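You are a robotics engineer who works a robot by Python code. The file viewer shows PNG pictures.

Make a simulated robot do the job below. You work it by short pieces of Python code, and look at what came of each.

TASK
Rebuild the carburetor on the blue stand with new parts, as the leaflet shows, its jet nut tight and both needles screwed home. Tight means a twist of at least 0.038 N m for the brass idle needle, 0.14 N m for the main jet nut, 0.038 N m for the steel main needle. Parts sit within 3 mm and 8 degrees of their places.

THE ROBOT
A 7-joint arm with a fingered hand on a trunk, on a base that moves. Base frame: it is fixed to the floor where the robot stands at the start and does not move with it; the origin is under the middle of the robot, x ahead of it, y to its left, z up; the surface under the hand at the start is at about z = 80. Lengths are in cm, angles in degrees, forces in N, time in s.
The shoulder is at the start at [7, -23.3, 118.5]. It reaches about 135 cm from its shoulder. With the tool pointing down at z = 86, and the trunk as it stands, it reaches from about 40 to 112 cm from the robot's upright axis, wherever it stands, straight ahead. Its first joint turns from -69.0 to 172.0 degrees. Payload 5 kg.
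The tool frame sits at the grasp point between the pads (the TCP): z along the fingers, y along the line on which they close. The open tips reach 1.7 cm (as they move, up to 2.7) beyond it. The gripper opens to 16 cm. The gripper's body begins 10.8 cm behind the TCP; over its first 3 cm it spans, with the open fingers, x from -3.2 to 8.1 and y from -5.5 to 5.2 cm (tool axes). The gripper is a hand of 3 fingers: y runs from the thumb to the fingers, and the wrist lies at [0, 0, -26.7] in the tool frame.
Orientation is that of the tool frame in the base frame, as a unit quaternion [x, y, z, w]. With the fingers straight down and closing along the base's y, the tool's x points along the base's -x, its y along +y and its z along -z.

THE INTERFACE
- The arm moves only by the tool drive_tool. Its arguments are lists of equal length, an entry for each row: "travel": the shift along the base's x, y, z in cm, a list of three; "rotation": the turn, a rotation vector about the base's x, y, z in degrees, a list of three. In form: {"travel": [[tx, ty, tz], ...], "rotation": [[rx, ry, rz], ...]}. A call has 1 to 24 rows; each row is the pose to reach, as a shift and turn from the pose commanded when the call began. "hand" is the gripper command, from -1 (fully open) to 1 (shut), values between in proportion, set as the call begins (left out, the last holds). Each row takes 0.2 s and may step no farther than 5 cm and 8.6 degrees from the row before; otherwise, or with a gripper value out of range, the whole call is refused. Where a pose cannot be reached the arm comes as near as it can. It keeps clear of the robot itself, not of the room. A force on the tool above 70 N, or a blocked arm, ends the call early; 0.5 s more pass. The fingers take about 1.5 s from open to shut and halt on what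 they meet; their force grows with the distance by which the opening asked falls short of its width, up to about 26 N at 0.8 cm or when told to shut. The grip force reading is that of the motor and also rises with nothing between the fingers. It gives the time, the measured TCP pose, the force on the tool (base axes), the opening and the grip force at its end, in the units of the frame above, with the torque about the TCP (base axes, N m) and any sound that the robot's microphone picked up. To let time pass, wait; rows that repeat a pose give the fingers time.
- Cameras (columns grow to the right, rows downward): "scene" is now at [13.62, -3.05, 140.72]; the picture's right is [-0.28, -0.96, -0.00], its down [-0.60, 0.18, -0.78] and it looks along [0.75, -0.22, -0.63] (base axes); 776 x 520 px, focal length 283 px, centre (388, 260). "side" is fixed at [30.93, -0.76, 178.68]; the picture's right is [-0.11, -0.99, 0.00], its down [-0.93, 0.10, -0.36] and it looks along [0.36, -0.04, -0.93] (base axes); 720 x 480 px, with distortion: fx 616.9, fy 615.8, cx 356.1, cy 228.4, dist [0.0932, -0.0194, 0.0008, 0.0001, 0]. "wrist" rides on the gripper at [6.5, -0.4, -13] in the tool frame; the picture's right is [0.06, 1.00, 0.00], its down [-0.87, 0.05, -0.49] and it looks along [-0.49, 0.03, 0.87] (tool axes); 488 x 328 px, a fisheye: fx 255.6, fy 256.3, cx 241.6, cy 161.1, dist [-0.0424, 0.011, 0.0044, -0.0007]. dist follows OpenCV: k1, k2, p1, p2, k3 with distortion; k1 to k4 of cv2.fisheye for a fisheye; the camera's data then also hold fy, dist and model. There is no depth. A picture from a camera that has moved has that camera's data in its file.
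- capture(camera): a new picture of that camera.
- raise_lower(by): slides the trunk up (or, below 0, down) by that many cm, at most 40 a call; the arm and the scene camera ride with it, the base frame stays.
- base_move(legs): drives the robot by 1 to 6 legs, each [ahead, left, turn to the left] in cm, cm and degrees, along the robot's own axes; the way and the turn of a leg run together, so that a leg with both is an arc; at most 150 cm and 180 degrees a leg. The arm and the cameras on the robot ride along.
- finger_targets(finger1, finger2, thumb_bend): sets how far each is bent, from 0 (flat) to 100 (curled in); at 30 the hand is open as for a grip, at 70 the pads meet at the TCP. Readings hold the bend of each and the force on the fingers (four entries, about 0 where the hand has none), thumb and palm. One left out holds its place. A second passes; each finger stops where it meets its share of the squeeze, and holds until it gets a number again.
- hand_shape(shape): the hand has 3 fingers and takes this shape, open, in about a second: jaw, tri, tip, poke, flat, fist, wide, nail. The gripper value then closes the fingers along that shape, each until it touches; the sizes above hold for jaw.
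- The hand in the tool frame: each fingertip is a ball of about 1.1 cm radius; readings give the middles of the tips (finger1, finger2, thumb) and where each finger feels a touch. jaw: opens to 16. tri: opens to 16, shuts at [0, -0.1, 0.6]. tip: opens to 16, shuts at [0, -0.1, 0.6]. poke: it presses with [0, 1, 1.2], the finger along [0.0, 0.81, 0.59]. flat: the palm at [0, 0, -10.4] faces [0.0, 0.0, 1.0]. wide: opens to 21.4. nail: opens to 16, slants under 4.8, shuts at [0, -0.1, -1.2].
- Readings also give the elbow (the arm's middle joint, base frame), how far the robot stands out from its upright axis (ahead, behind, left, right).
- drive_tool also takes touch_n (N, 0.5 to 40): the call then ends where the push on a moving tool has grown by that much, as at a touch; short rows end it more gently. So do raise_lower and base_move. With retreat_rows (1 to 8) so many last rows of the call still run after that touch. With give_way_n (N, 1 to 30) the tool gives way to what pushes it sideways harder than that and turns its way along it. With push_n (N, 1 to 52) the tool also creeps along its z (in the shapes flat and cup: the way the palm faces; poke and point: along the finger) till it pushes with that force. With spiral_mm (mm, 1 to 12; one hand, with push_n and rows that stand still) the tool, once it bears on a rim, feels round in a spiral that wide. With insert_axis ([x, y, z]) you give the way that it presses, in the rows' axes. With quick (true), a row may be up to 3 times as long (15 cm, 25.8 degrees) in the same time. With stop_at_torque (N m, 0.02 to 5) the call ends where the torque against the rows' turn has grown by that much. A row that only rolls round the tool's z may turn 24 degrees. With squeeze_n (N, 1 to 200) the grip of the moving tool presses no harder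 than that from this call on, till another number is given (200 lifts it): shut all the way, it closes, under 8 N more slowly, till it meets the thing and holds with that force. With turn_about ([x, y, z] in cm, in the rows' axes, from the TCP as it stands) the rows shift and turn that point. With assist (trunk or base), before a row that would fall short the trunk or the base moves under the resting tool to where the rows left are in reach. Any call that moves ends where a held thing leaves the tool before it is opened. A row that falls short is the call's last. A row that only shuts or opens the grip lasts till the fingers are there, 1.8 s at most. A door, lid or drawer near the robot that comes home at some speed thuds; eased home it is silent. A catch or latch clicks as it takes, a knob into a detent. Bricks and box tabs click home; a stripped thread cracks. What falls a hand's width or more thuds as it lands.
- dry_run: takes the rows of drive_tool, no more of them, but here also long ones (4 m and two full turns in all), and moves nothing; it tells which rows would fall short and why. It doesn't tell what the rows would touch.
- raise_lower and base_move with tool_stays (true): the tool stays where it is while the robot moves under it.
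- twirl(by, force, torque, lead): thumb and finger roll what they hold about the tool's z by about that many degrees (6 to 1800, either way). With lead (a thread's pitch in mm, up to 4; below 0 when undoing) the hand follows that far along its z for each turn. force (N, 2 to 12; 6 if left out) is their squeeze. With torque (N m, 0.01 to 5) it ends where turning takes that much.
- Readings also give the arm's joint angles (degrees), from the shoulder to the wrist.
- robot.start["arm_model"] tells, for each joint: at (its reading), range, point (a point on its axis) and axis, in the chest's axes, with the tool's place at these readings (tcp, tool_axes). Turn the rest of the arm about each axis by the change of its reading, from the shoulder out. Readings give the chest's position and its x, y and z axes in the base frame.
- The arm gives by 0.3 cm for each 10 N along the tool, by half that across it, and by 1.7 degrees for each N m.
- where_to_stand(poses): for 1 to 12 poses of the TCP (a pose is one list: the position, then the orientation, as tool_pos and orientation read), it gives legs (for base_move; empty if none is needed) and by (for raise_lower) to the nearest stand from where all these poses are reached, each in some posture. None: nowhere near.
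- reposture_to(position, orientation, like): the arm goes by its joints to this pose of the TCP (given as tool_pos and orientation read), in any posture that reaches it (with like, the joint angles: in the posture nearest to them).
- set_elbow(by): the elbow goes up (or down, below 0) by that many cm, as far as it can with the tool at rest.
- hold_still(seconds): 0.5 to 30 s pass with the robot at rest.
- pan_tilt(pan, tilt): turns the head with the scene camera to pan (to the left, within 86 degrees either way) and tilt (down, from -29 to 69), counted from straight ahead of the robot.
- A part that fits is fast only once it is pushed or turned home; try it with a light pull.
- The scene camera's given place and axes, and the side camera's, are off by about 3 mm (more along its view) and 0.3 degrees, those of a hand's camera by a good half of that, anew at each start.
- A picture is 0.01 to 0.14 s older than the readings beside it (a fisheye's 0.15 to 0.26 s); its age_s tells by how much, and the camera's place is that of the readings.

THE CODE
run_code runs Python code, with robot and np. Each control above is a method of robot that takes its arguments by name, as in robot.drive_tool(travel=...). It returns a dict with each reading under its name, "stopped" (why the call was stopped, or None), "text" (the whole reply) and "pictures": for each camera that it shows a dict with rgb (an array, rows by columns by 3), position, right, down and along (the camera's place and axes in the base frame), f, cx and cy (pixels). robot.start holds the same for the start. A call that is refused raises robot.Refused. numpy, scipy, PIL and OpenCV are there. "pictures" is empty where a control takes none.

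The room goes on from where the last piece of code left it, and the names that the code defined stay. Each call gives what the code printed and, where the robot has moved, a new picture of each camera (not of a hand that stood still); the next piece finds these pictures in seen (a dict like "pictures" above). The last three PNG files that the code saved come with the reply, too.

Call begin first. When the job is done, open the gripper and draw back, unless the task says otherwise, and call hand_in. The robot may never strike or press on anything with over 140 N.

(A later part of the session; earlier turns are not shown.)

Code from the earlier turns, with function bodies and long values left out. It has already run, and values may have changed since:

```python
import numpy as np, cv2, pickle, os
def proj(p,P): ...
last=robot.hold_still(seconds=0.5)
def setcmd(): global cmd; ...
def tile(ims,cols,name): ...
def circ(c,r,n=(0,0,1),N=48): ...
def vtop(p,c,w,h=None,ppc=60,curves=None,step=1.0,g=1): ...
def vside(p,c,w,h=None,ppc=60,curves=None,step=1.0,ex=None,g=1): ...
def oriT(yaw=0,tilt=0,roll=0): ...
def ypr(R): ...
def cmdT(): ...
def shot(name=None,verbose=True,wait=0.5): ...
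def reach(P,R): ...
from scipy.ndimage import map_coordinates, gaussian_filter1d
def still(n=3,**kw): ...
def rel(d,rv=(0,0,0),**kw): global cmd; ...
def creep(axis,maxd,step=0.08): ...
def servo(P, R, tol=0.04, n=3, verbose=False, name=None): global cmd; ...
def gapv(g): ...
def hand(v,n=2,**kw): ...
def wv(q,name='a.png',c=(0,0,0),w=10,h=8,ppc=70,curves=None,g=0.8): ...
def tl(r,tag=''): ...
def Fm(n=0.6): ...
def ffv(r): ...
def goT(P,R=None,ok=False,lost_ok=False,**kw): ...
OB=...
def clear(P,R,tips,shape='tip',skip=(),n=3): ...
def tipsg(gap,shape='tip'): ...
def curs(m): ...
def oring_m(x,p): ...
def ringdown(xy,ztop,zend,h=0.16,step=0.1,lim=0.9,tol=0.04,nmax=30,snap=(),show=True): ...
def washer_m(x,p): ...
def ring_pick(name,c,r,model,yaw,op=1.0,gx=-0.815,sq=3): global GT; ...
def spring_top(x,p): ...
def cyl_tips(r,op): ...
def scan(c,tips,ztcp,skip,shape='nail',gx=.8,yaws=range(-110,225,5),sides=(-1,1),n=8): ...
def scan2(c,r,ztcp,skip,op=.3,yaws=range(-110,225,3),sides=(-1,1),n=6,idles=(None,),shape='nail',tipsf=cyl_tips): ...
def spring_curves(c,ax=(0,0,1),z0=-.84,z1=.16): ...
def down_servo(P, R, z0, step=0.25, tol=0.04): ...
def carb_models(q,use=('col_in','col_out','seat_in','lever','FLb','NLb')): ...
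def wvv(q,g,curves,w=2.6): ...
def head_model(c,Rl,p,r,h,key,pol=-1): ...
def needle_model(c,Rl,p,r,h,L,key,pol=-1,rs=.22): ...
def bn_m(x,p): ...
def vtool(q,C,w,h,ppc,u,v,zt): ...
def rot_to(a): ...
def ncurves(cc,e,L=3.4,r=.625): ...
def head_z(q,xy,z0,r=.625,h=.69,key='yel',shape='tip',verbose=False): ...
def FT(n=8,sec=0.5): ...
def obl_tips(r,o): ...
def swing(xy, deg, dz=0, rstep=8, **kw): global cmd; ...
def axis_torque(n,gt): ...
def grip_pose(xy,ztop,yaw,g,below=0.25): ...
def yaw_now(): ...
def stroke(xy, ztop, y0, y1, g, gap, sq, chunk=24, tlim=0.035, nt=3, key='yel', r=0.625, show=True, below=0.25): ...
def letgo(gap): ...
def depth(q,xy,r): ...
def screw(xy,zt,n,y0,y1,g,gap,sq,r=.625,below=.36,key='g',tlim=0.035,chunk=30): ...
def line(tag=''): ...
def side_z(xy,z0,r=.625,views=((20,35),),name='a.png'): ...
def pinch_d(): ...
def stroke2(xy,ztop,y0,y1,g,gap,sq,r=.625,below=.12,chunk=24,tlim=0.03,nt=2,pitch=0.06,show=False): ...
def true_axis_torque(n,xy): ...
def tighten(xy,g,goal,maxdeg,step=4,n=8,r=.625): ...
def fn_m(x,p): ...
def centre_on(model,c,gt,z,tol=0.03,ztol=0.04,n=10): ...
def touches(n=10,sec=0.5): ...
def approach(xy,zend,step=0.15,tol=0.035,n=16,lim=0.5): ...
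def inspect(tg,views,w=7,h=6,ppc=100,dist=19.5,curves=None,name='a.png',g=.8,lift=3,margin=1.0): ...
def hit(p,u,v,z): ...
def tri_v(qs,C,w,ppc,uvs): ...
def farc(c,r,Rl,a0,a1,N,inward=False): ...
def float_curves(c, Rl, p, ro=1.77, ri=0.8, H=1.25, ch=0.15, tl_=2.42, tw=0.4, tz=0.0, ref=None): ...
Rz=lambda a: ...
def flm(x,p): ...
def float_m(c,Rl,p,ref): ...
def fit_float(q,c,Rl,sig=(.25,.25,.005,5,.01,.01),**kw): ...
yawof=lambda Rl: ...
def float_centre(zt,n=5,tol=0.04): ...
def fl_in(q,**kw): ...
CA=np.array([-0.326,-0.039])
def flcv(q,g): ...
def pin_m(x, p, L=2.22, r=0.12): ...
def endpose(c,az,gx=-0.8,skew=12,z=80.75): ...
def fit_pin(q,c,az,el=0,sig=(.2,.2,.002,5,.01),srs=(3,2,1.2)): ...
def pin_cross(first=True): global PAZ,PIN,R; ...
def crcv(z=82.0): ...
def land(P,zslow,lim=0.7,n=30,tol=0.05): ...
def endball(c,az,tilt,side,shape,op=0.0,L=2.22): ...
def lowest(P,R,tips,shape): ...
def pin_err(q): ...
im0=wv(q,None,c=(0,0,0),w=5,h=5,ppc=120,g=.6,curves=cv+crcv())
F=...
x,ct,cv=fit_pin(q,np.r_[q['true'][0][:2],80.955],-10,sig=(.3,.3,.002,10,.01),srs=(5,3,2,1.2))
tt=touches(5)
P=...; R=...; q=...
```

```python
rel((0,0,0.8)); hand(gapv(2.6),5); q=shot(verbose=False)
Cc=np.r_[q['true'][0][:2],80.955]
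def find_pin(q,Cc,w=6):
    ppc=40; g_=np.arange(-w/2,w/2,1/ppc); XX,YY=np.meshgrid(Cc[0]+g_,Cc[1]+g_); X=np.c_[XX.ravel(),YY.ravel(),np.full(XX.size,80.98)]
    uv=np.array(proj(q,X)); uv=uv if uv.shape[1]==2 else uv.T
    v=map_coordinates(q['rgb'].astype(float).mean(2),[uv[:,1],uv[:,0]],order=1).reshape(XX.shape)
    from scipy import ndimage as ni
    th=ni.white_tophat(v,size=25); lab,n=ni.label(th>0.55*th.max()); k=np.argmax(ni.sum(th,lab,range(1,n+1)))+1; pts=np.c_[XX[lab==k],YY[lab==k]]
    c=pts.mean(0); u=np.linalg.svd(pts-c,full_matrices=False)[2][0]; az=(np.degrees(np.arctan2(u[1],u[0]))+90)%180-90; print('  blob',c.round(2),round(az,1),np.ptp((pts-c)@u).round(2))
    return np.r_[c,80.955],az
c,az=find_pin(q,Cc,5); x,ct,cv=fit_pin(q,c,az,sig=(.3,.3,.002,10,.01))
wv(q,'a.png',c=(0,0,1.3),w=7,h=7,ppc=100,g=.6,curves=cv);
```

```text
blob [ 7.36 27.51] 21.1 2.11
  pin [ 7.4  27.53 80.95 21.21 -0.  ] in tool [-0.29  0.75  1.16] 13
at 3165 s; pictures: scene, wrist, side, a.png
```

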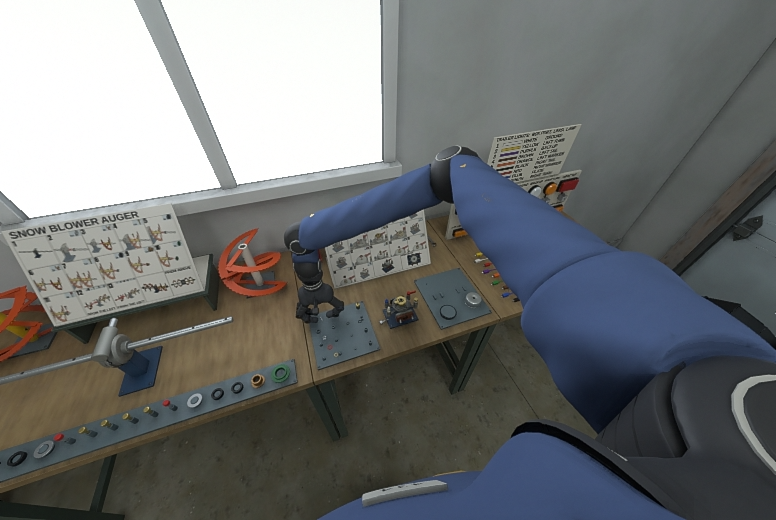

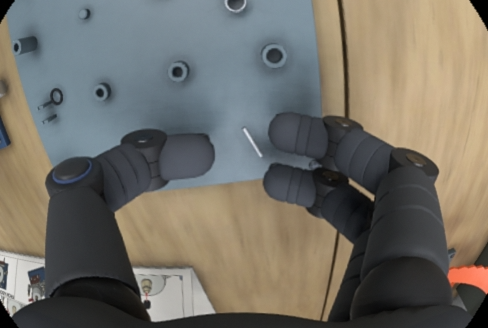

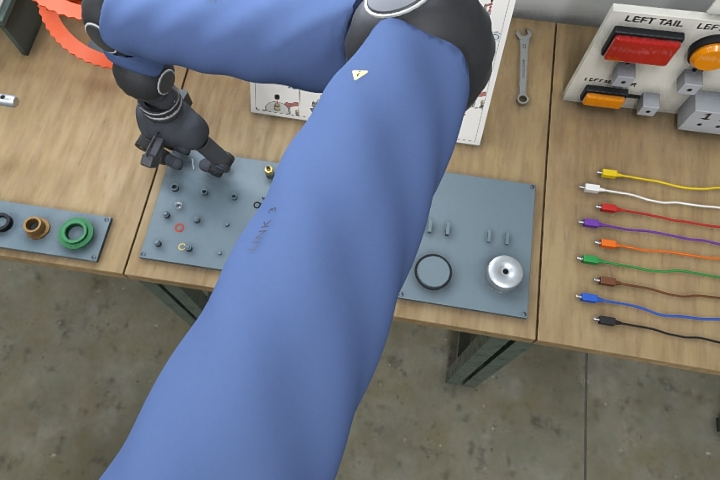

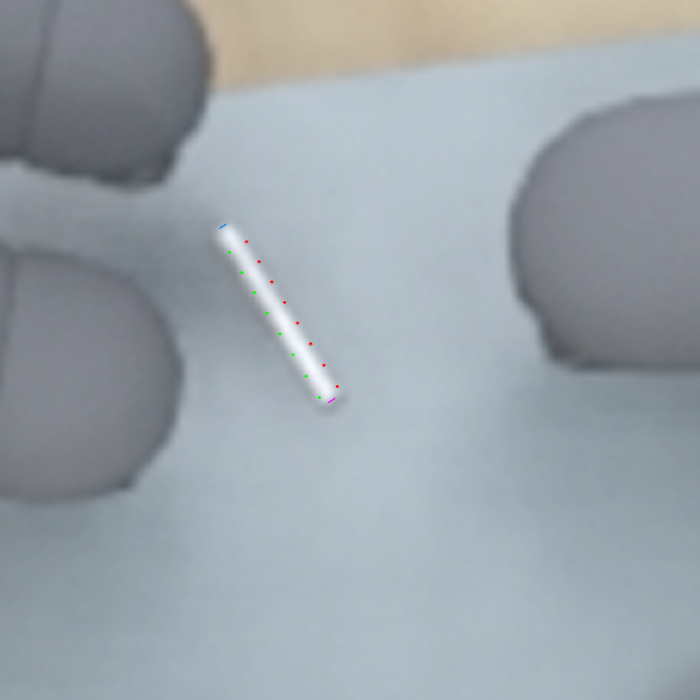

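```python
PIN=x[:3].copy(); PAZ=x[3]
def pin_cross(gx=-0.06,gy=0.0):
    global PIN,PAZ,R
    R=oriT(PAZ,0); P=np.r_[PIN[:2],80.75]
    hand(gapv(0.55),4,squeeze_n=4); print(clear(P,R,last['fingertips'],'nail',skip=('pin',)))
    goT(P+[0,0,1.6],R); q=shot(verbose=False); x,ct,cv=fit_pin(q,PIN,PAZ); PIN=x[:3].copy(); PAZ=x[3]
    rel(R.apply([ct[0]-gx,ct[1]-gy,0])*0.8); h_=creep((0,0,-1),1.2,0.2)
    for i in range(3):
        q=shot(verbose=False); x,ct,cv=fit_pin(q,PIN,PAZ)
        if abs(ct[0]-gx)<0.06 and abs(ct[1]-gy)<0.1: break
        rel(R.apply([ct[0]-gx,ct[1]-gy,0])*0.7)
    h_=creep((0,0,-1),0.8,0.06); tl(last)
    for i in range(8):
        r=still(3,push_n=2.0); setcmd(); q=shot(verbose=False); x,ct,cv=fit_pin(q,PIN,PAZ)
        if abs(ct[0]-gx)<0.035 and abs(ct[1]-gy)<0.09: break
        rel(R.apply([ct[0]-gx,ct[1]-gy,0])*0.7)
    r=still(8,push_n=2.0,hand=1,squeeze_n=4); tl(r); print(r['fingertips']); setcmd()
    for i in range(4): r=rel((0,0,0.2))
    tt=touches(5); print(tt,last['fingertips']); return tt
tt=pin_cross()
```

```text
[(0.55, 'holdW', 'f1'), (1.09, 'screwL', 'f2'), (1.28, 'p3', 'th')]
  pin [ 7.42 27.53 80.95 20.06 -0.  ] in tool [ 0.06 -0.06  1.33] 6
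  pin [ 7.4  27.52 80.95 21.58 -0.  ] in tool [-0.03  0.03  0.15] 9
 t 3174.1 z 80.86 gap 0.56 gf 0.0 ff [0.0, 0.1, 0.4] touch None 
  pin [ 7.44 27.54 80.95 21.73 -0.  ] in tool [-0.02 -0.02 -0.21] 6
  pin [ 7.42 27.54 80.95 21.5  -0.  ] in tool [-0.03 -0.02 -0.18] 7
 t 3179.2 z 80.77 gap 0.0 gf 3.6 ff [2.6, 2.9, 3.1] touch [[1.1, 0.3, -0.46], [-1.12, 0.28, -0.28], [0.09, -0.15, -0.42]] 
[[1.48, 0.66, -1.23], [-1.54, 0.69, -1.25], [-0.04, -0.93, -1.44]]
(array([[ 1.14 , -0.016, -0.478],
       [-0.996,  0.106, -0.394],
       [ 0.198, -0.072, -0.516]]), array([1.3 , 1.62, 2.18])) [[1.48, 0.66, -1.23], [-1.48, 0.82, -1.21], [-0.04, -0.93, -1.44]]
at 3184 s; pictures: scene, wrist, side
```

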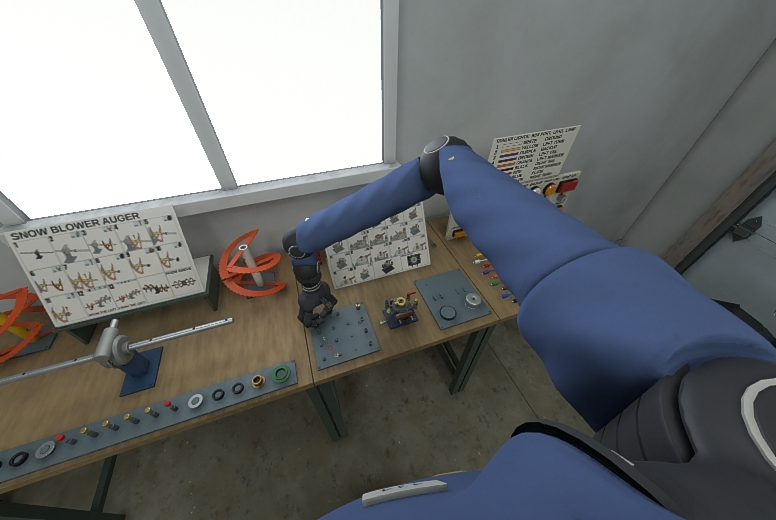

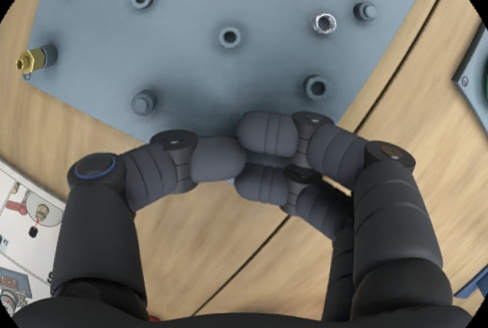

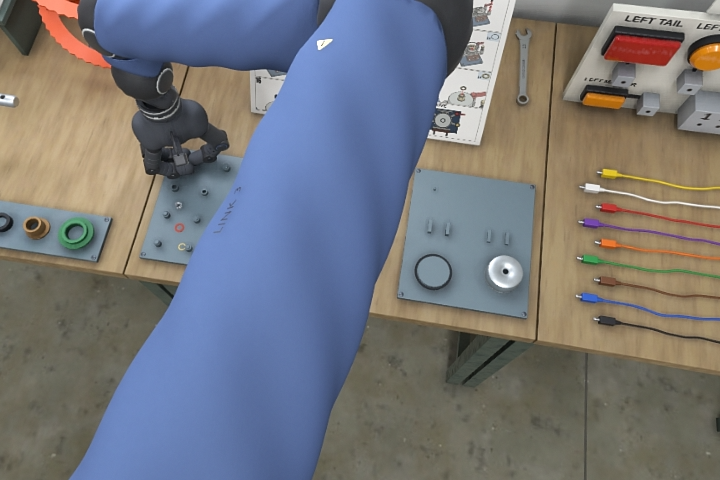

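```python
R=oriT(-2.5,0); SL=np.array([-0.335,2.035]); P=np.r_[SL-R.apply([0.05,-0.01,0])[:2],89.31]
print(clear(P,R,tipsg(0.6,'nail'),'nail',skip=('post',)),reach(P,R))
goT(np.r_[cmdT()[0][:2],91.5],step=1.2); goT(np.r_[P[:2],91.5],R,step=1.8); tl(last)
q=servo(P+[0,0,1.4],R,n=2,tol=0.05); print(q['true'][0],q['nf'],ypr(q['true'][1]))
def slotcv(): return [np.array([[x_,y_,89.5] for x_ in np.linspace(x0,x0+.3,3)]) for x0 in(-1.13,.15) for y_ in(1.66,1.84,2.22,2.4)]+[np.linspace([-1.13,y_,87.4],[-1.13,y_,89.5],9) for y_ in(1.66,2.4)]
wv(q,'a.png',c=(1,0,1.5),w=12,h=9,ppc=110,g=.8,curves=slotcv()+[circ([*CA,87.4],2.56,N=96),circ([*CA,87.15],3.09,N=96)]+curs(carb_models(q,use=('col_in','col_out','lever','FLb','NLb'))));
print(touches(3))
```

```text
[(0.03, 'col', 'th'), (0.26, 'float', 'th'), (0.56, 'seat', 'th')] (array([  84.,   45., -109.,  107.,  -69.,  -11.,   59.]), np.True_, np.float64(15.3))
 t 3189.7 z 91.45 gap 0.0 gf 3.9 ff [1.2, 1.6, 2.2] touch [[1.11, -0.08, -0.48], [-1.11, 0.15, -0.38], [0.22, -0.12, -0.52]] 
[-0.288  2.03  90.719] 33 [-2.73  0.22  0.03]
(array([[ 1.12 , -0.023, -0.453],
       [-0.963,  0.127, -0.38 ],
       [ 0.213, -0.097, -0.52 ]]), array([1.167, 1.7  , 2.3  ]))
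at 3194 s; pictures: scene, wrist, side, a.png
```

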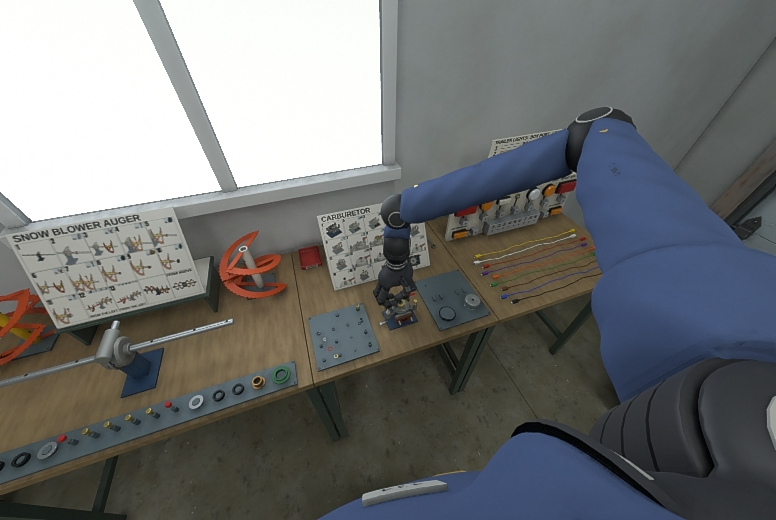

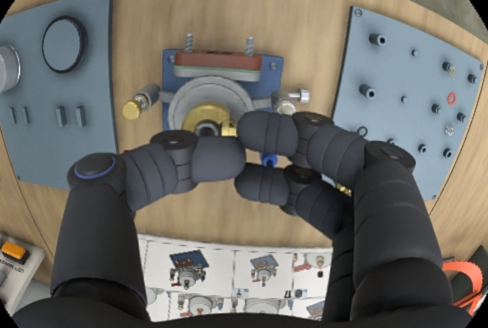

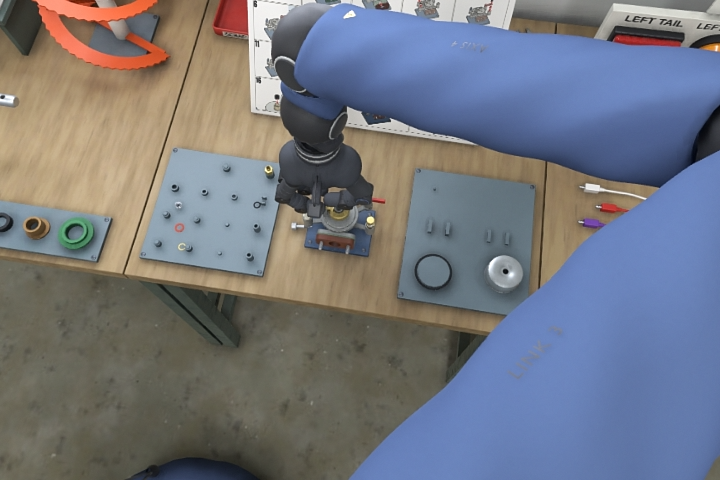

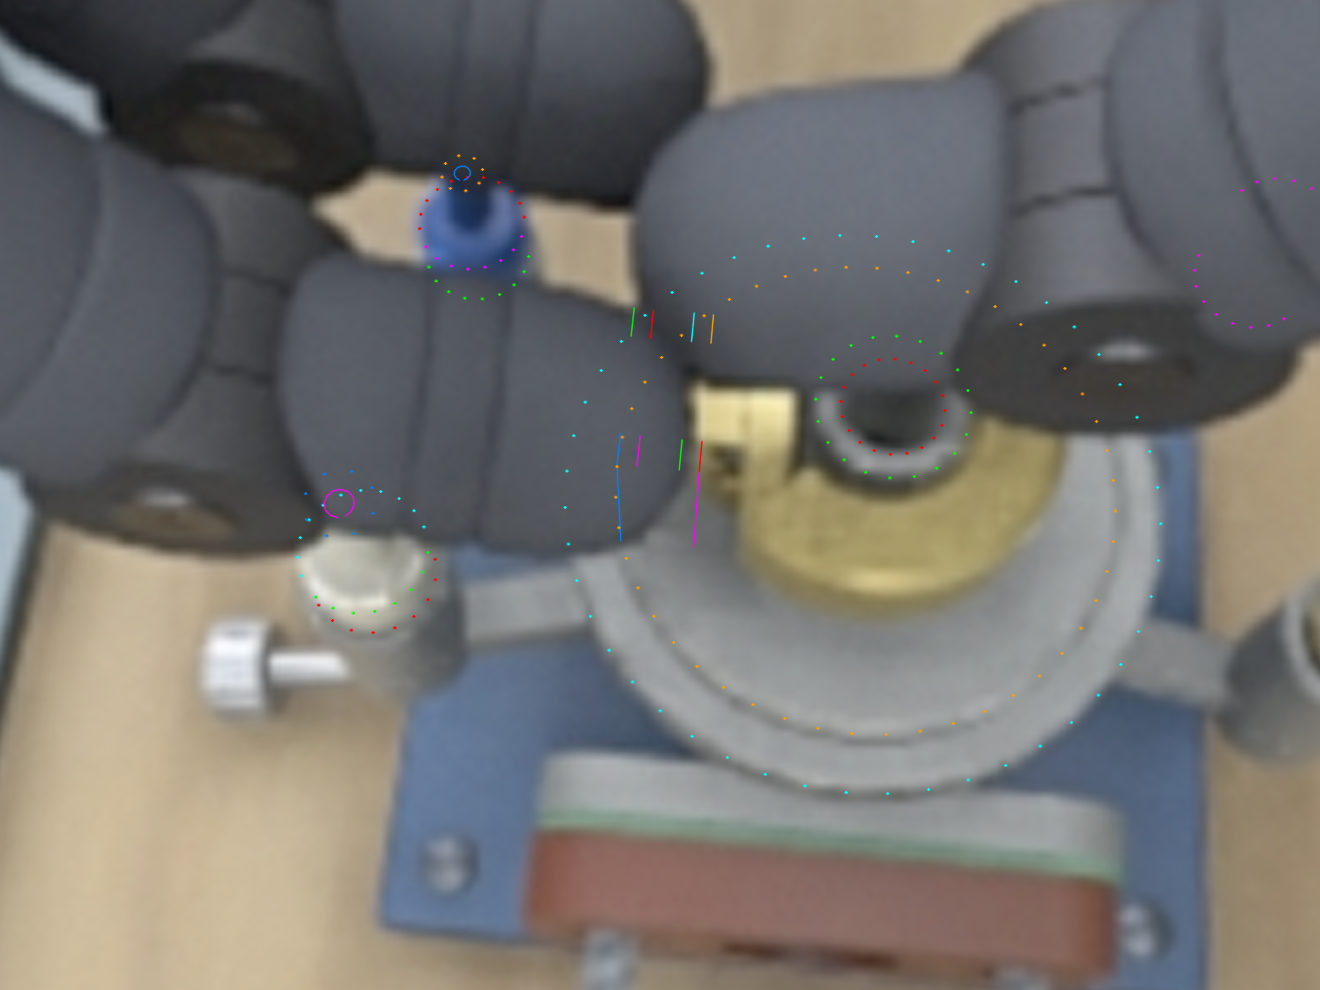

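```python
q=land(P,89.75,tol=0.04); print(last.get('touch'))
for i in range(5):
    e=P-q['true'][0]
    if abs(e[1])<0.03 and abs(e[0])<0.08: break
    rel(np.r_[e[:2]*0.7,0]); F=Fm(0.6); q=shot(verbose=False,wait=0); print((q['true'][0]-P).round(2),F.round(1),ffv(last))
wv(q,'a.png',c=(1,0,0),w=9,h=7,ppc=130,g=.8,curves=slotcv()+[circ([*CA,87.4],2.56,N=96),circ([*CA,87.15],3.09,N=96)]+curs(carb_models(q,use=('col_in','col_out','FLb','NLb'))));
```

```text
0 [0.02 0.01 1.16] [-0.   0.1 -0.2] [1.3 1.7 2.3] 35
1 [-0.01  0.05  0.9 ] [-0.3 -0.2  0.2] [1.1 1.7 2.2] 37
2 [-0.01  0.    0.66] [-0.4  0.  -0.1] [1.2 1.6 2.2] 29
3 [0.04 0.02 0.4 ] [-0.2  0.  -0. ] [1.2 1.6 2.3] 32
4 [-0.03 -0.01  0.36] [-0.2 -0.1 -0. ] [1.2 1.8 2.3] 28
5 [-0.    0.03  0.32] [0.2 0.2 0.2] [1.2 1.7 2.3] 33
6 [0.   0.03 0.31] [ 0.1  0.1 -0. ] [1.2 1.8 2.3] 33
7 [ 0.04 -0.06  0.26] [0.  0.1 0.1] [1.3 1.7 2.4] 31
8 [-0.06  0.04  0.19] [ 0.1  0.1 -0.1] [1.4 1.6 3.3] 29
9 [0.01 0.01 0.19] [-0.1  0.1  0.1] [0.9 1.5 2. ] 29
10 [0.01 0.01 0.19] [-0.5 -0.4  0.2] [1.  1.5 2. ] 27
11 [-0.06 -0.05  0.12] [-0.   0.2 -0.2] [1.  1.5 2. ] 34
12 [-0.06 -0.05  0.11] [-0.1 -0.1  0.2] [1.2 2.  3.3] 32
13 [-0.02 -0.02  0.06] [-0.  -0.2  0. ] [1.2 2.  3.3] 32
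14 [ 0.11 -0.03  0.01] [-0.1  0.1 -0.1] [1.2 1.9 3.3] 29
15 [0.06 0.04 0.06] [-0.2 -0.5 -0. ] [1.2 2.  3.3] 30
16 [-0.06  0.01 -0.  ] [-0.4 -0.   0.1] [1.8 2.  3.3] 33
17 [-0.03  0.04  0.05] [-0.   0.4 -0.2] [1.7 2.  3.3] 33
18 [ 0.02 -0.    0.02] [ 0.1  0.2 -0.2] [1.7 2.1 3.4] 32
19 [ 0.04 -0.07 -0.01] [-0.4  0.   0.1] [1.7 2.1 3.5] 32
20 [ 0.04 -0.07 -0.02] [-0.   0.2 -0. ] [2.1 2.4 3.2] 27
21 [ 0.01  0.1  -0.04] [ 0.1 -0.1  0.2] [2.  2.2 3.8] 32
22 [0.02 0.04 0.  ] [-0.1 -0.3  0.3] [2.1 2.3 3.3] 31
23 [-0.06 -0.04 -0.05] [0.  0.5 1.2] [2.  2.2 5. ] 31
[[0.98, 0.0, -0.49], [-0.92, 0.08, -0.4], [0.21, -0.25, -0.48]]
[-0.03  0.   -0.01] [-0.2 -0.1  0.2] [2.1 2.3 3.4]
at 3223 s; pictures: scene, wrist, side, a.png
```

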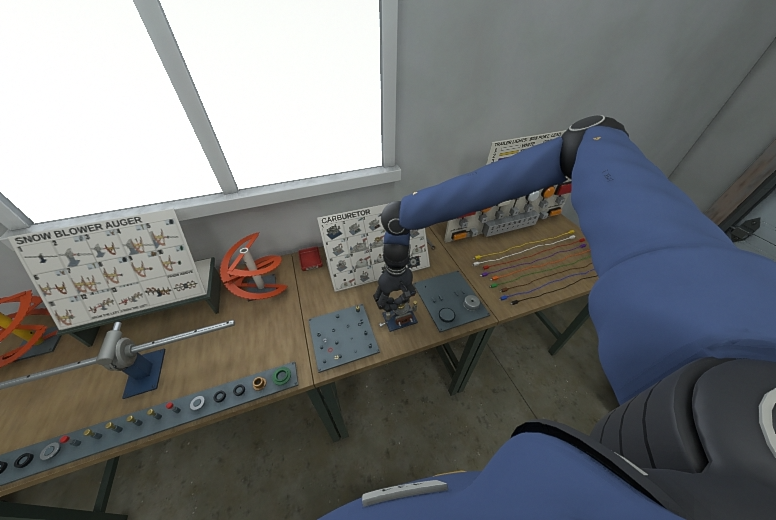

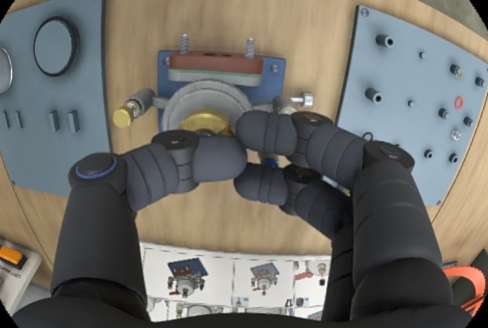

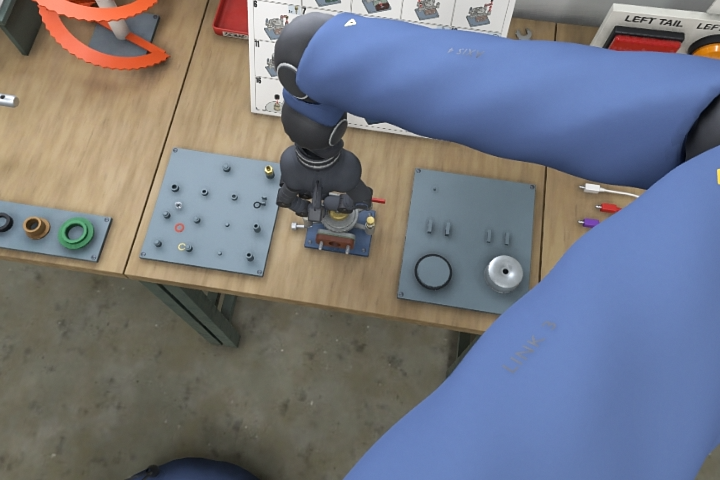

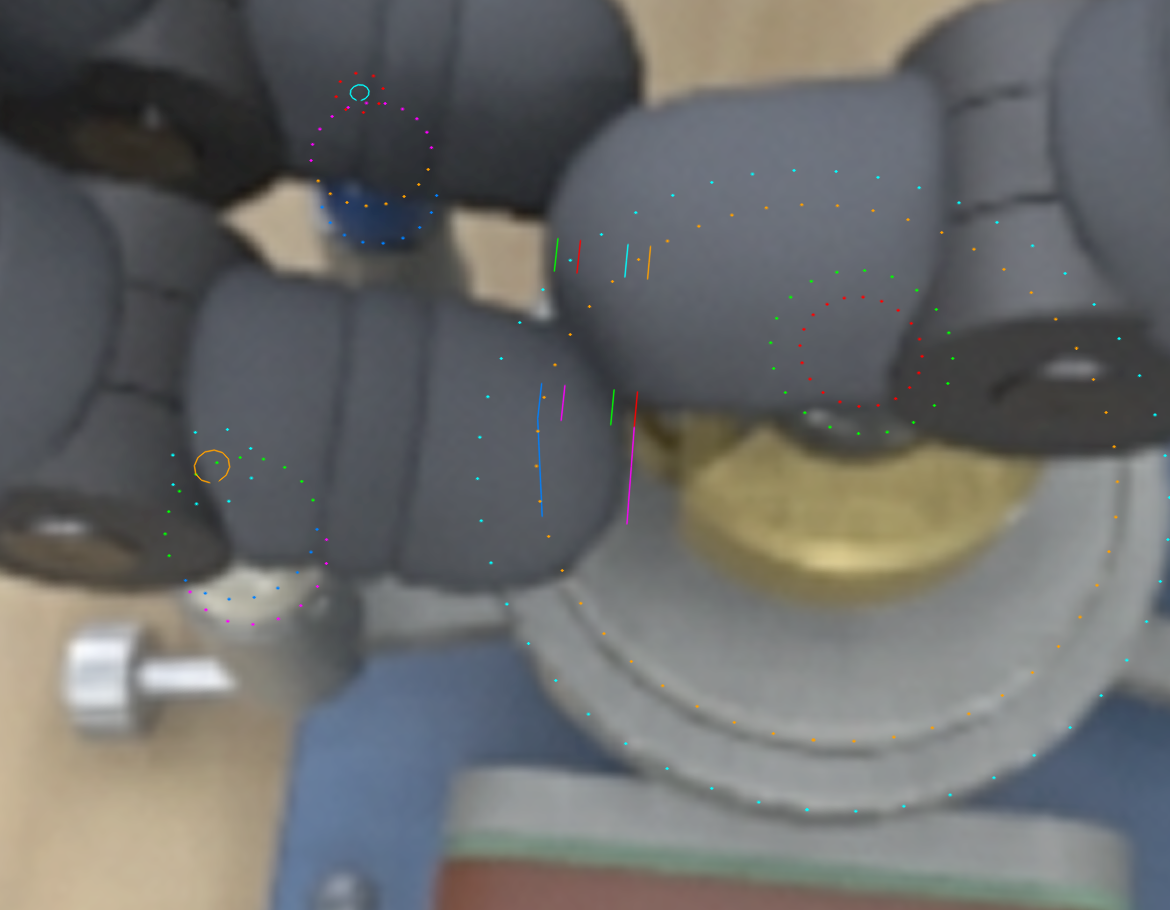

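```python
for sq in(3,2,1):
    r=still(3,squeeze_n=sq,hand=1); tl(r)
r=still(2); tl(r)
r=hand(gapv(0.5),2,squeeze_n=1); tl(r); rel((0,0,0.3)); tl(last)
q=shot(verbose=False); ims=[wv(q,None,c=(0,0,0),w=5,h=5,ppc=120,g=.7)]
rel((0,0,0.6)); hand(gapv(2.4),4,squeeze_n=3); rel((0,0,0.6))
q=shot(verbose=False); ims.append(wv(q,None,c=(0,0,1.3),w=5,h=5,ppc=120,g=.7,curves=slotcv())); tile(ims,2,'a.png')
```

```text
t 3223.7 z 89.38 gap 0.0 gf 3.0 ff [3.2, 2.8, 4.1] touch [[0.94, -0.09, -0.37], [-0.89, 0.11, -0.44], [0.11, -0.16, -0.59]] 
 t 3224.4 z 89.38 gap 0.0 gf 2.2 ff [2.4, 2.4, 3.9] touch [[0.99, -0.05, -0.43], [-0.89, 0.13, -0.26], [0.11, -0.11, -0.53]] 
 t 3225.1 z 89.38 gap 0.0 gf 0.7 ff [1.1, 1.2, 1.2] touch [[0.99, -0.07, -0.47], [-0.86, 0.13, -0.45], [0.09, -0.1, -0.64]] 
 t 3225.6 z 89.38 gap 0.0 gf 1.3 ff [1.0, 1.1, 1.1] touch [[0.95, -0.09, -0.39], [-0.93, 0.08, -0.38], [0.08, -0.1, -0.61]] 
 t 3226.8 z 89.33 gap 0.38 gf 0.0 ff [0.1, 0.0, 1.4] touch [None, None, [0.01, -1.41, -0.26]] 
 t 3227.4 z 89.49 gap 0.41 gf 0.1 ff [0.1, 0.0, 0.1] touch None
at 3231 s; pictures: scene, wrist, side, a.png
```

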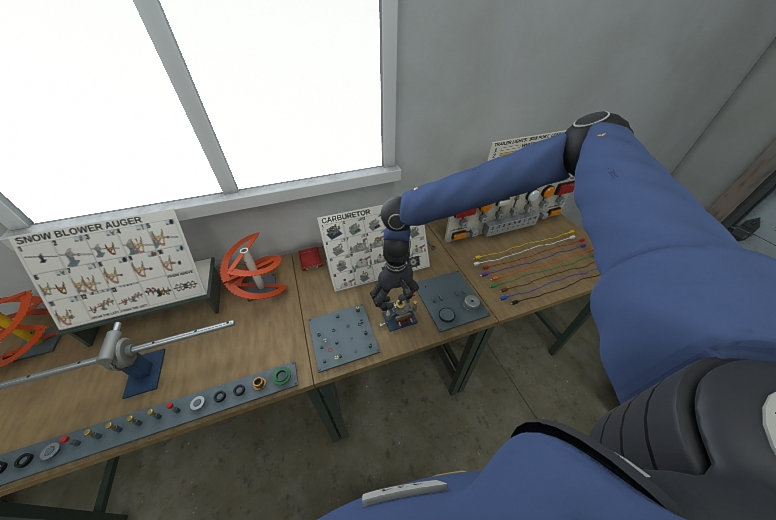

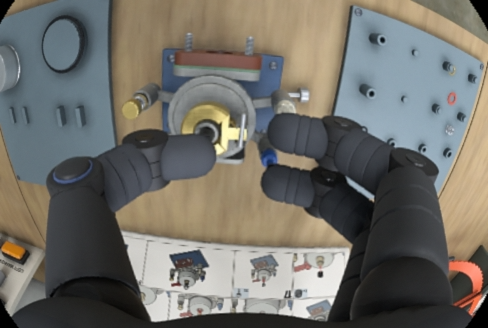

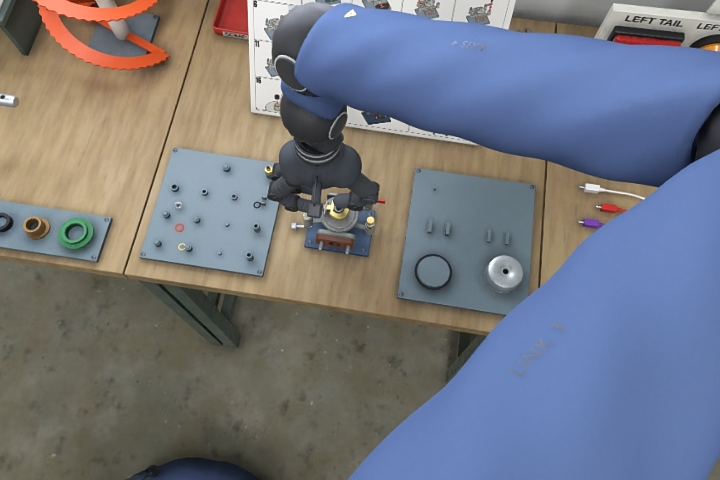

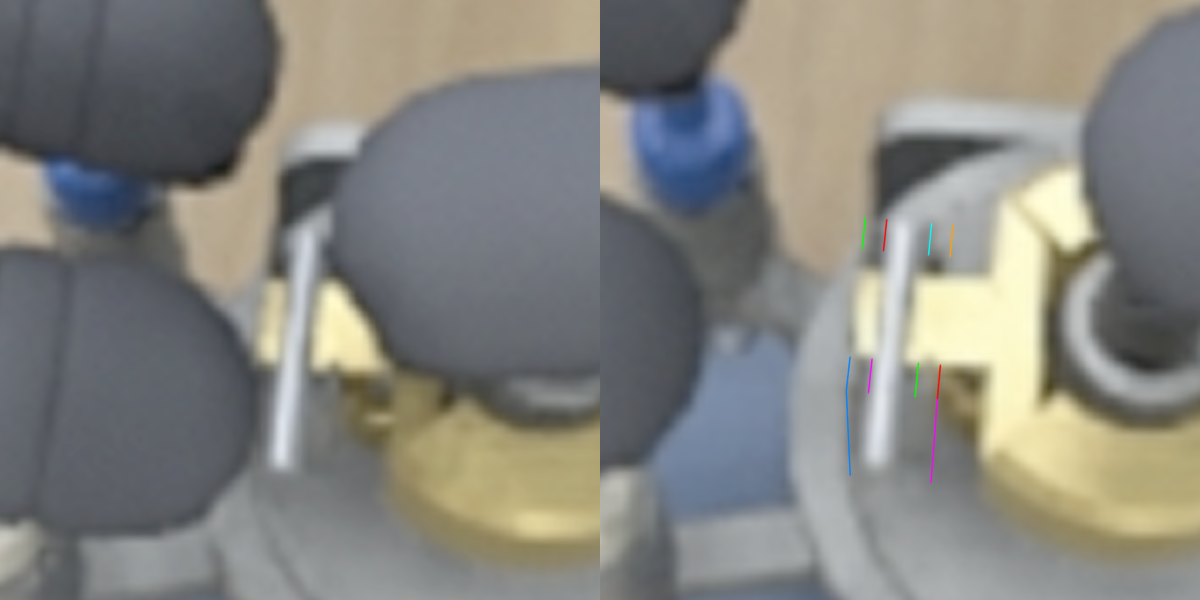

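```python
x,ct,cv=fit_pin(q,[-0.55,2.04,89.14],0,sig=(.3,.1,.002,3,.01))
goT(cmdT()[0]+[0,0,3]); tg=np.array([-0.4,2.03,89.15])
qs_=inspect(tg,[(0,38),(-85,25),(-85,-20)],w=4,h=4,ppc=130,dist=16)
for q in qs_[1:]: x,ct,cv=fit_pin(q,[-0.55,2.04,89.14],0,sig=(.3,.1,.002,3,.01))
tile([vside(qs_[0],np.array([-1.13,2.03,89.0]),4,4,130,None,step=.2,ex=np.array([0,-1.,0])),vside(qs_[1],np.array([-0.4,2.03,89.0]),4,4,130,None,step=.2,ex=np.array([1.,0,0])),vtop(qs_[2],np.array([-0.4,2.03,89.2]),4,4,130,None,step=.2)],3,'a.png')
```

```text
pin [-0.51  2.15 89.14 -0.37  0.  ] in tool [0.27 0.12 1.56] 35
  pin [-0.58  1.96 89.14 -1.53  0.  ] in tool [-1.89 -0.08  1.8 ] 22
  pin [-0.6   2.09 89.14 -0.76 -0.  ] in tool [-1.55  0.09  1.45] 31
at 3244 s; pictures: scene, wrist, side, a.png
```

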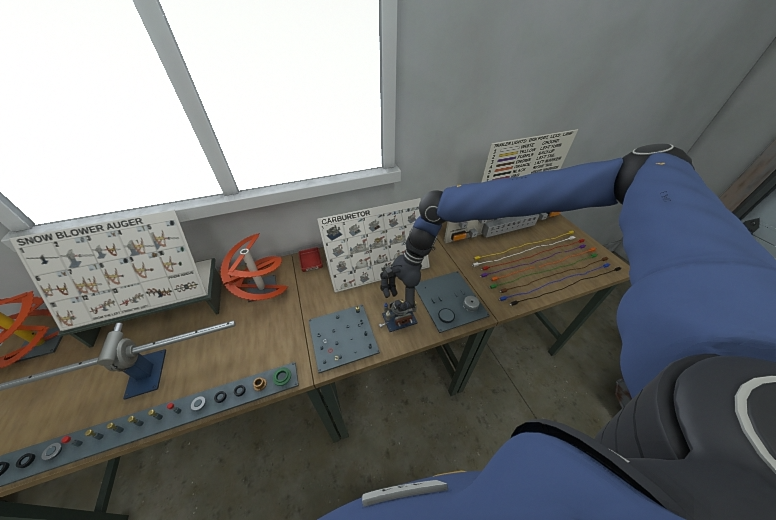

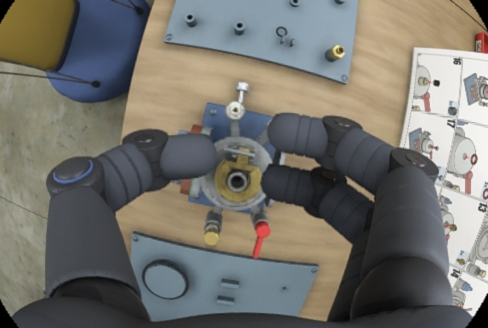

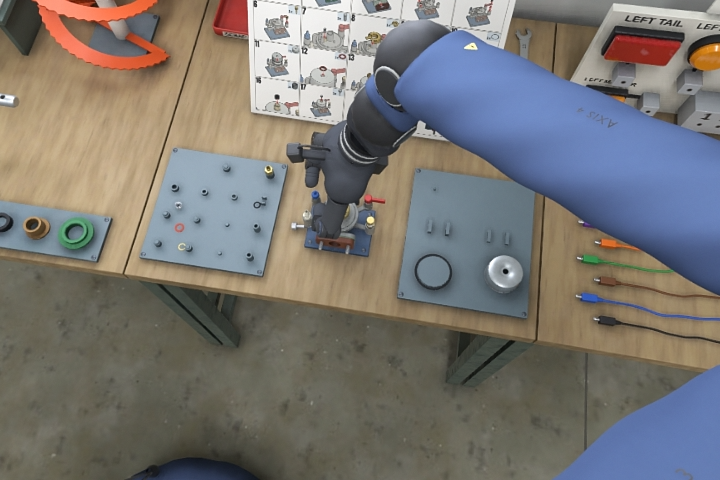

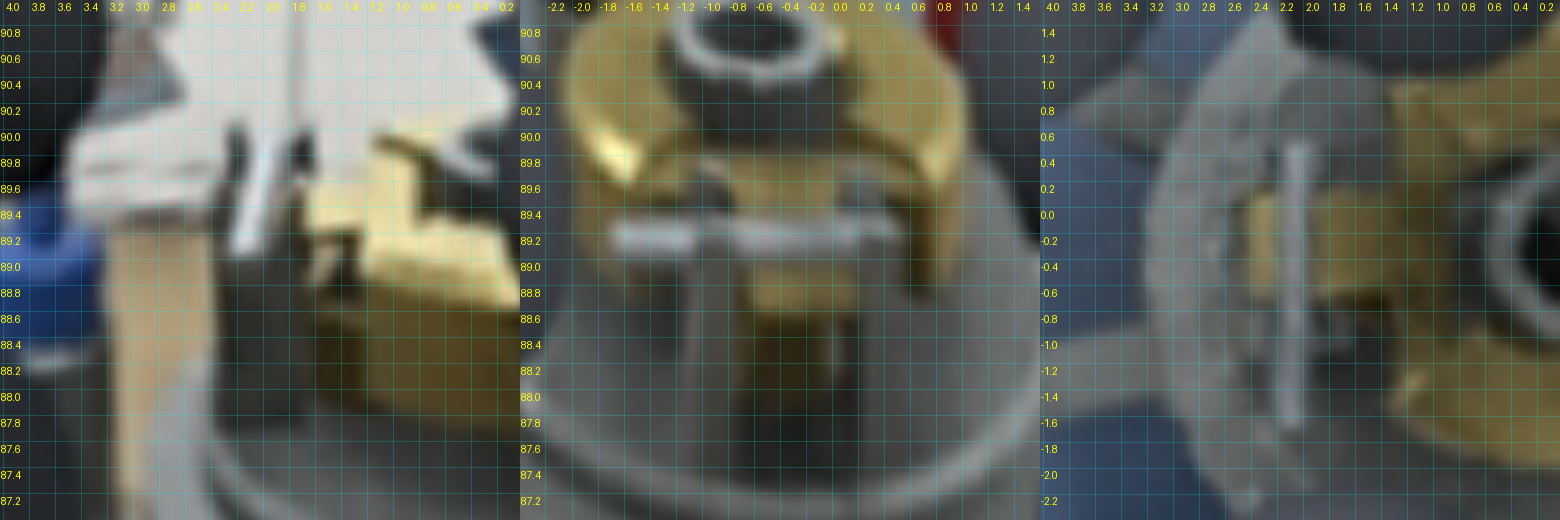

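```python
OB['pinE']=(-1.5,2.1,0.25,89.3)
hand(gapv(4.5),4,squeeze_n=3); tips=np.array(last['fingertips']); print(tips)
R=oriT(-88,0); thc=lambda x_:np.array([x_,2.12,89.2])-R.apply(tips[2])
for x_ in(-3.15,-2.5): print(clear(thc(x_),R,tips,'nail',skip=('pinE',)),reach(thc(x_),R))
P=thc(-3.15); p0=cmdT()[0]; goT(np.r_[p0[:2],93]); goT(np.r_[P[:2],93],R); q=servo(P+[0,0,2.0],R,n=2,tol=0.06)
q,h_=down_servo(P,R,0,step=0.3); print(h_,q['true'][0]-P); tl(last)
x,ct,cv=fit_pin(q,[-0.6,2.07,89.14],0,sig=(.2,.1,.002,3,.01))
wv(q,'a.png',c=(0,-1.2,-1.3),w=6,h=5,ppc=130,g=.7,curves=cv);
```

```text
[[ 1.46  3.3  -1.16]
 [-1.48  3.32 -1.21]
 [-0.01 -3.5  -1.36]]
[(-0.02, 'FLb', 'f1'), (0.26, 'FLn', 'f1'), (0.56, 'plate', 'th')] (array([  77.,   44., -103.,  103.,  -70.,  -14.,  141.]), np.True_, np.float64(13.6))
[(0.02, 'post1', 'th'), (0.3, 'float', 'th'), (0.56, 'plate', 'th')] (array([  77.,   44., -103.,  102.,  -70.,  -14.,  141.]), np.True_, np.float64(13.6))
True [-0.069  0.053  0.035]
 t 3256.7 z 87.89 gap 4.71 gf 0.1 ff [0.3, 0.0, 0.0] touch [[1.45, 2.45, -0.64], None, None] 
  pin [-0.58  2.03 89.14 -2.25 -0.  ] in tool [-0.45 -0.89 -1.28] 32
at 3257 s; pictures: scene, wrist, side, a.png
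```

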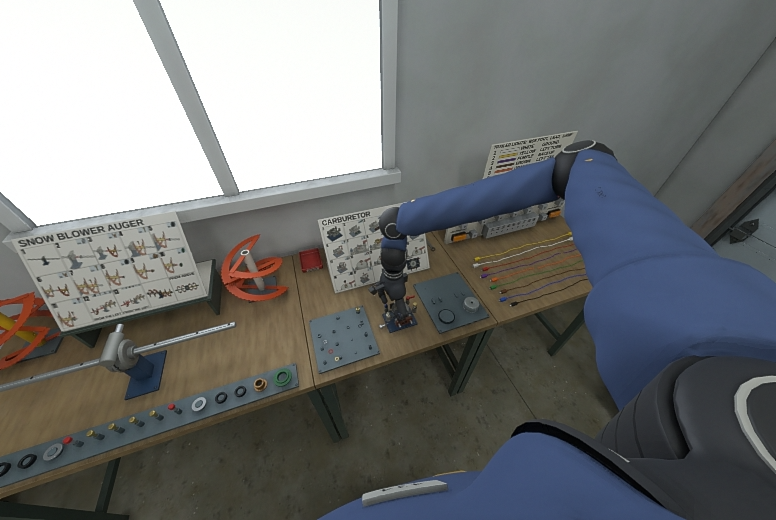

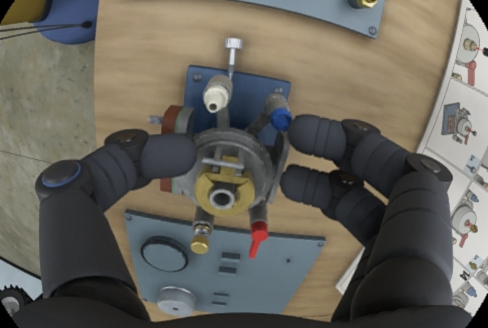

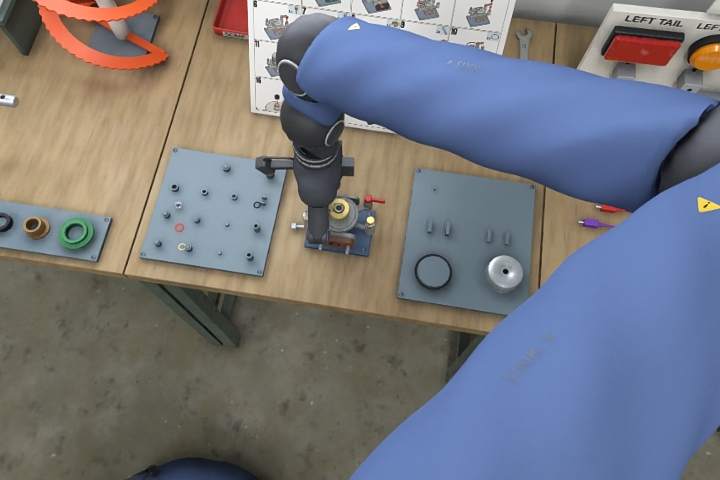

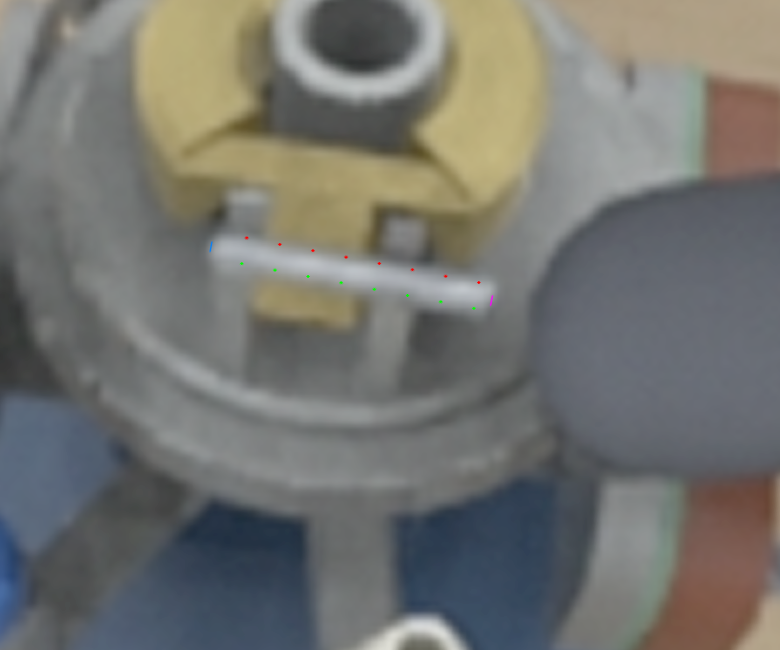

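```python
print(q['true'][0],ypr(q['true'][1]),P,ypr(R),last['joints'] if 'joints' in last else [k for k in last])
rel((0.15,0,0)); ims=[]
for i in range(10):
    q=shot(verbose=False); x,ct,cv=fit_pin(q,x[:3],0,sig=(.2,.1,.002,3,.01)); th=q['true'][0]+q['true'][1].apply(tips[2]); print('   thumb',th.round(2),ffv(last))
    if x[0]>-0.38 or ffv(last).max()>0.6: break
    gap_=(x[0]-1.11)-(th[0]+1.07)
    rel((np.clip(max(gap_,0)+(-0.33-x[0])*0.5,0.04,0.15),(2.08-th[1])*0.5,0))
wv(q,'a.png',c=(0,-1.2,-1.3),w=6,h=5,ppc=130,g=.7,curves=cv);
```

```text
[ 0.253  2.579 87.862] [-88.    -0.1    0.15] [ 0.321  2.526 87.827] [-88.  -0.   0.] ['stopped', 'text', 'time', 'tool_pos', 'orientation', 'wrist_force', 'mean force', 'torque', 'finger_gap', 'gripper_force', 'shape', 'bend', 'finger forces', 'fingertips', 'touch', 'joint angles', 'elbow', 'trunk travel left (down, up)', 'robot x, y, heading', 'stands out', 'chest position', 'chest axes', 'head pan, tilt', 'pictures']
  pin [-0.57  2.03 89.14 -2.06  0.  ] in tool [-0.44 -1.03 -1.33] 30
   thumb [-3.08  2.17 89.17] [0.  0.1 0.1]
  pin [-0.52  2.03 89.14 -1.86  0.  ] in tool [-0.32 -1.16 -1.35] 31
   thumb [-2.87  2.07 89.16] [0.1 0.1 0. ]
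  pin [-0.38  2.04 89.14 -1.11  0.  ] in tool [-0.3  -1.15 -1.31] 32
   thumb [-2.75  2.06 89.19] [0.1 0.  0. ]
at 3260 s; pictures: scene, wrist, side, a.png
```

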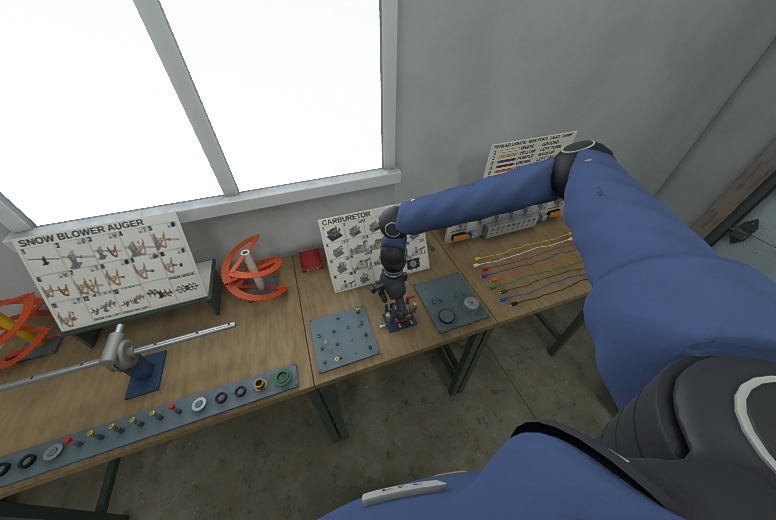

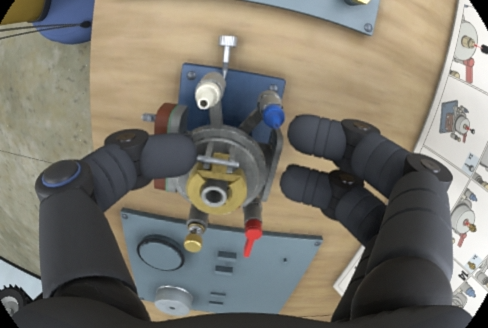

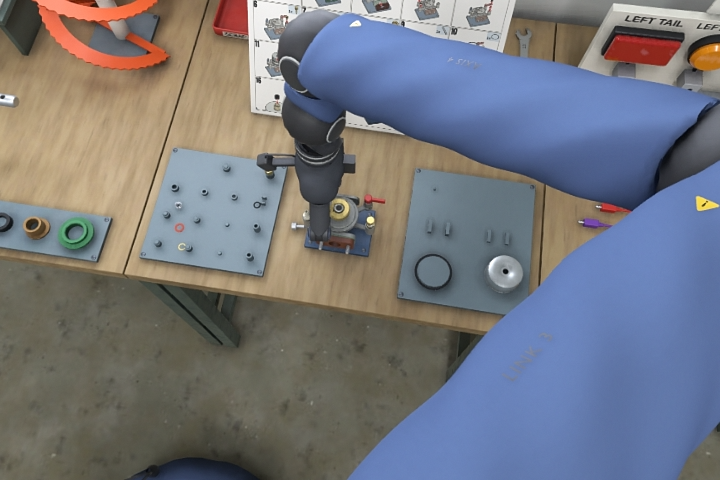

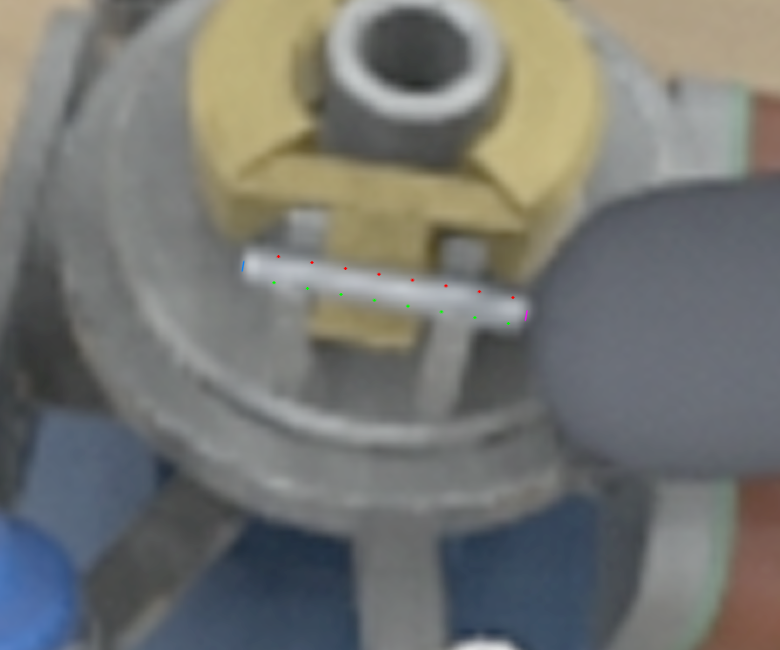

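```python
rel((-0.15,0,0)); 
for i in range(3): rel((0,0,0.7))
q=shot(verbose=False); x,ct,cv=fit_pin(q,x[:3],0,sig=(.2,.1,.002,3,.01)); tl(last)
OB.pop('pinE')
for a in(0,-45,-88,90,180): print(a,oriT(a,0).as_matrix().round(3).tolist())
print(R.as_matrix().round(3),q['true'][1].as_matrix().round(3),cmdT()[1].as_matrix().round(3),tips)
```

```text
pin [-0.37  2.03 89.14 -0.75  0.  ] in tool [-0.39 -0.98  0.79] 34
 t 3262.6 z 89.98 gap 4.71 gf 0.1 ff [0.1, 0.1, 0.1] touch None 
0 [[-0.997, -0.08, 0.003], [-0.08, 0.997, -0.004], [-0.002, -0.004, -1.0]]
-45 [[-0.761, 0.649, -0.001], [0.649, 0.761, -0.004], [-0.002, -0.004, -1.0]]
-88 [[-0.114, 0.993, -0.003], [0.993, 0.114, -0.003], [-0.002, -0.004, -1.0]]
90 [[0.08, -0.997, 0.004], [-0.997, -0.08, 0.003], [-0.002, -0.004, -1.0]]
180 [[0.997, 0.08, -0.003], [0.08, -0.997, 0.004], [-0.002, -0.004, -1.0]]
[[-0.114  0.993 -0.003]
 [ 0.993  0.114 -0.003]
 [-0.002 -0.004 -1.   ]] [[-0.115  0.993 -0.   ]
 [ 0.993  0.115 -0.001]
 [-0.001 -0.001 -1.   ]] [[-0.114  0.993 -0.003]
 [ 0.993  0.114 -0.003]
 [-0.002 -0.004 -1.   ]] [[ 1.46  3.3  -1.16]
 [-1.48  3.32 -1.21]
 [-0.01 -3.5  -1.36]]
at 3263 s; pictures: scene, wrist, side
```

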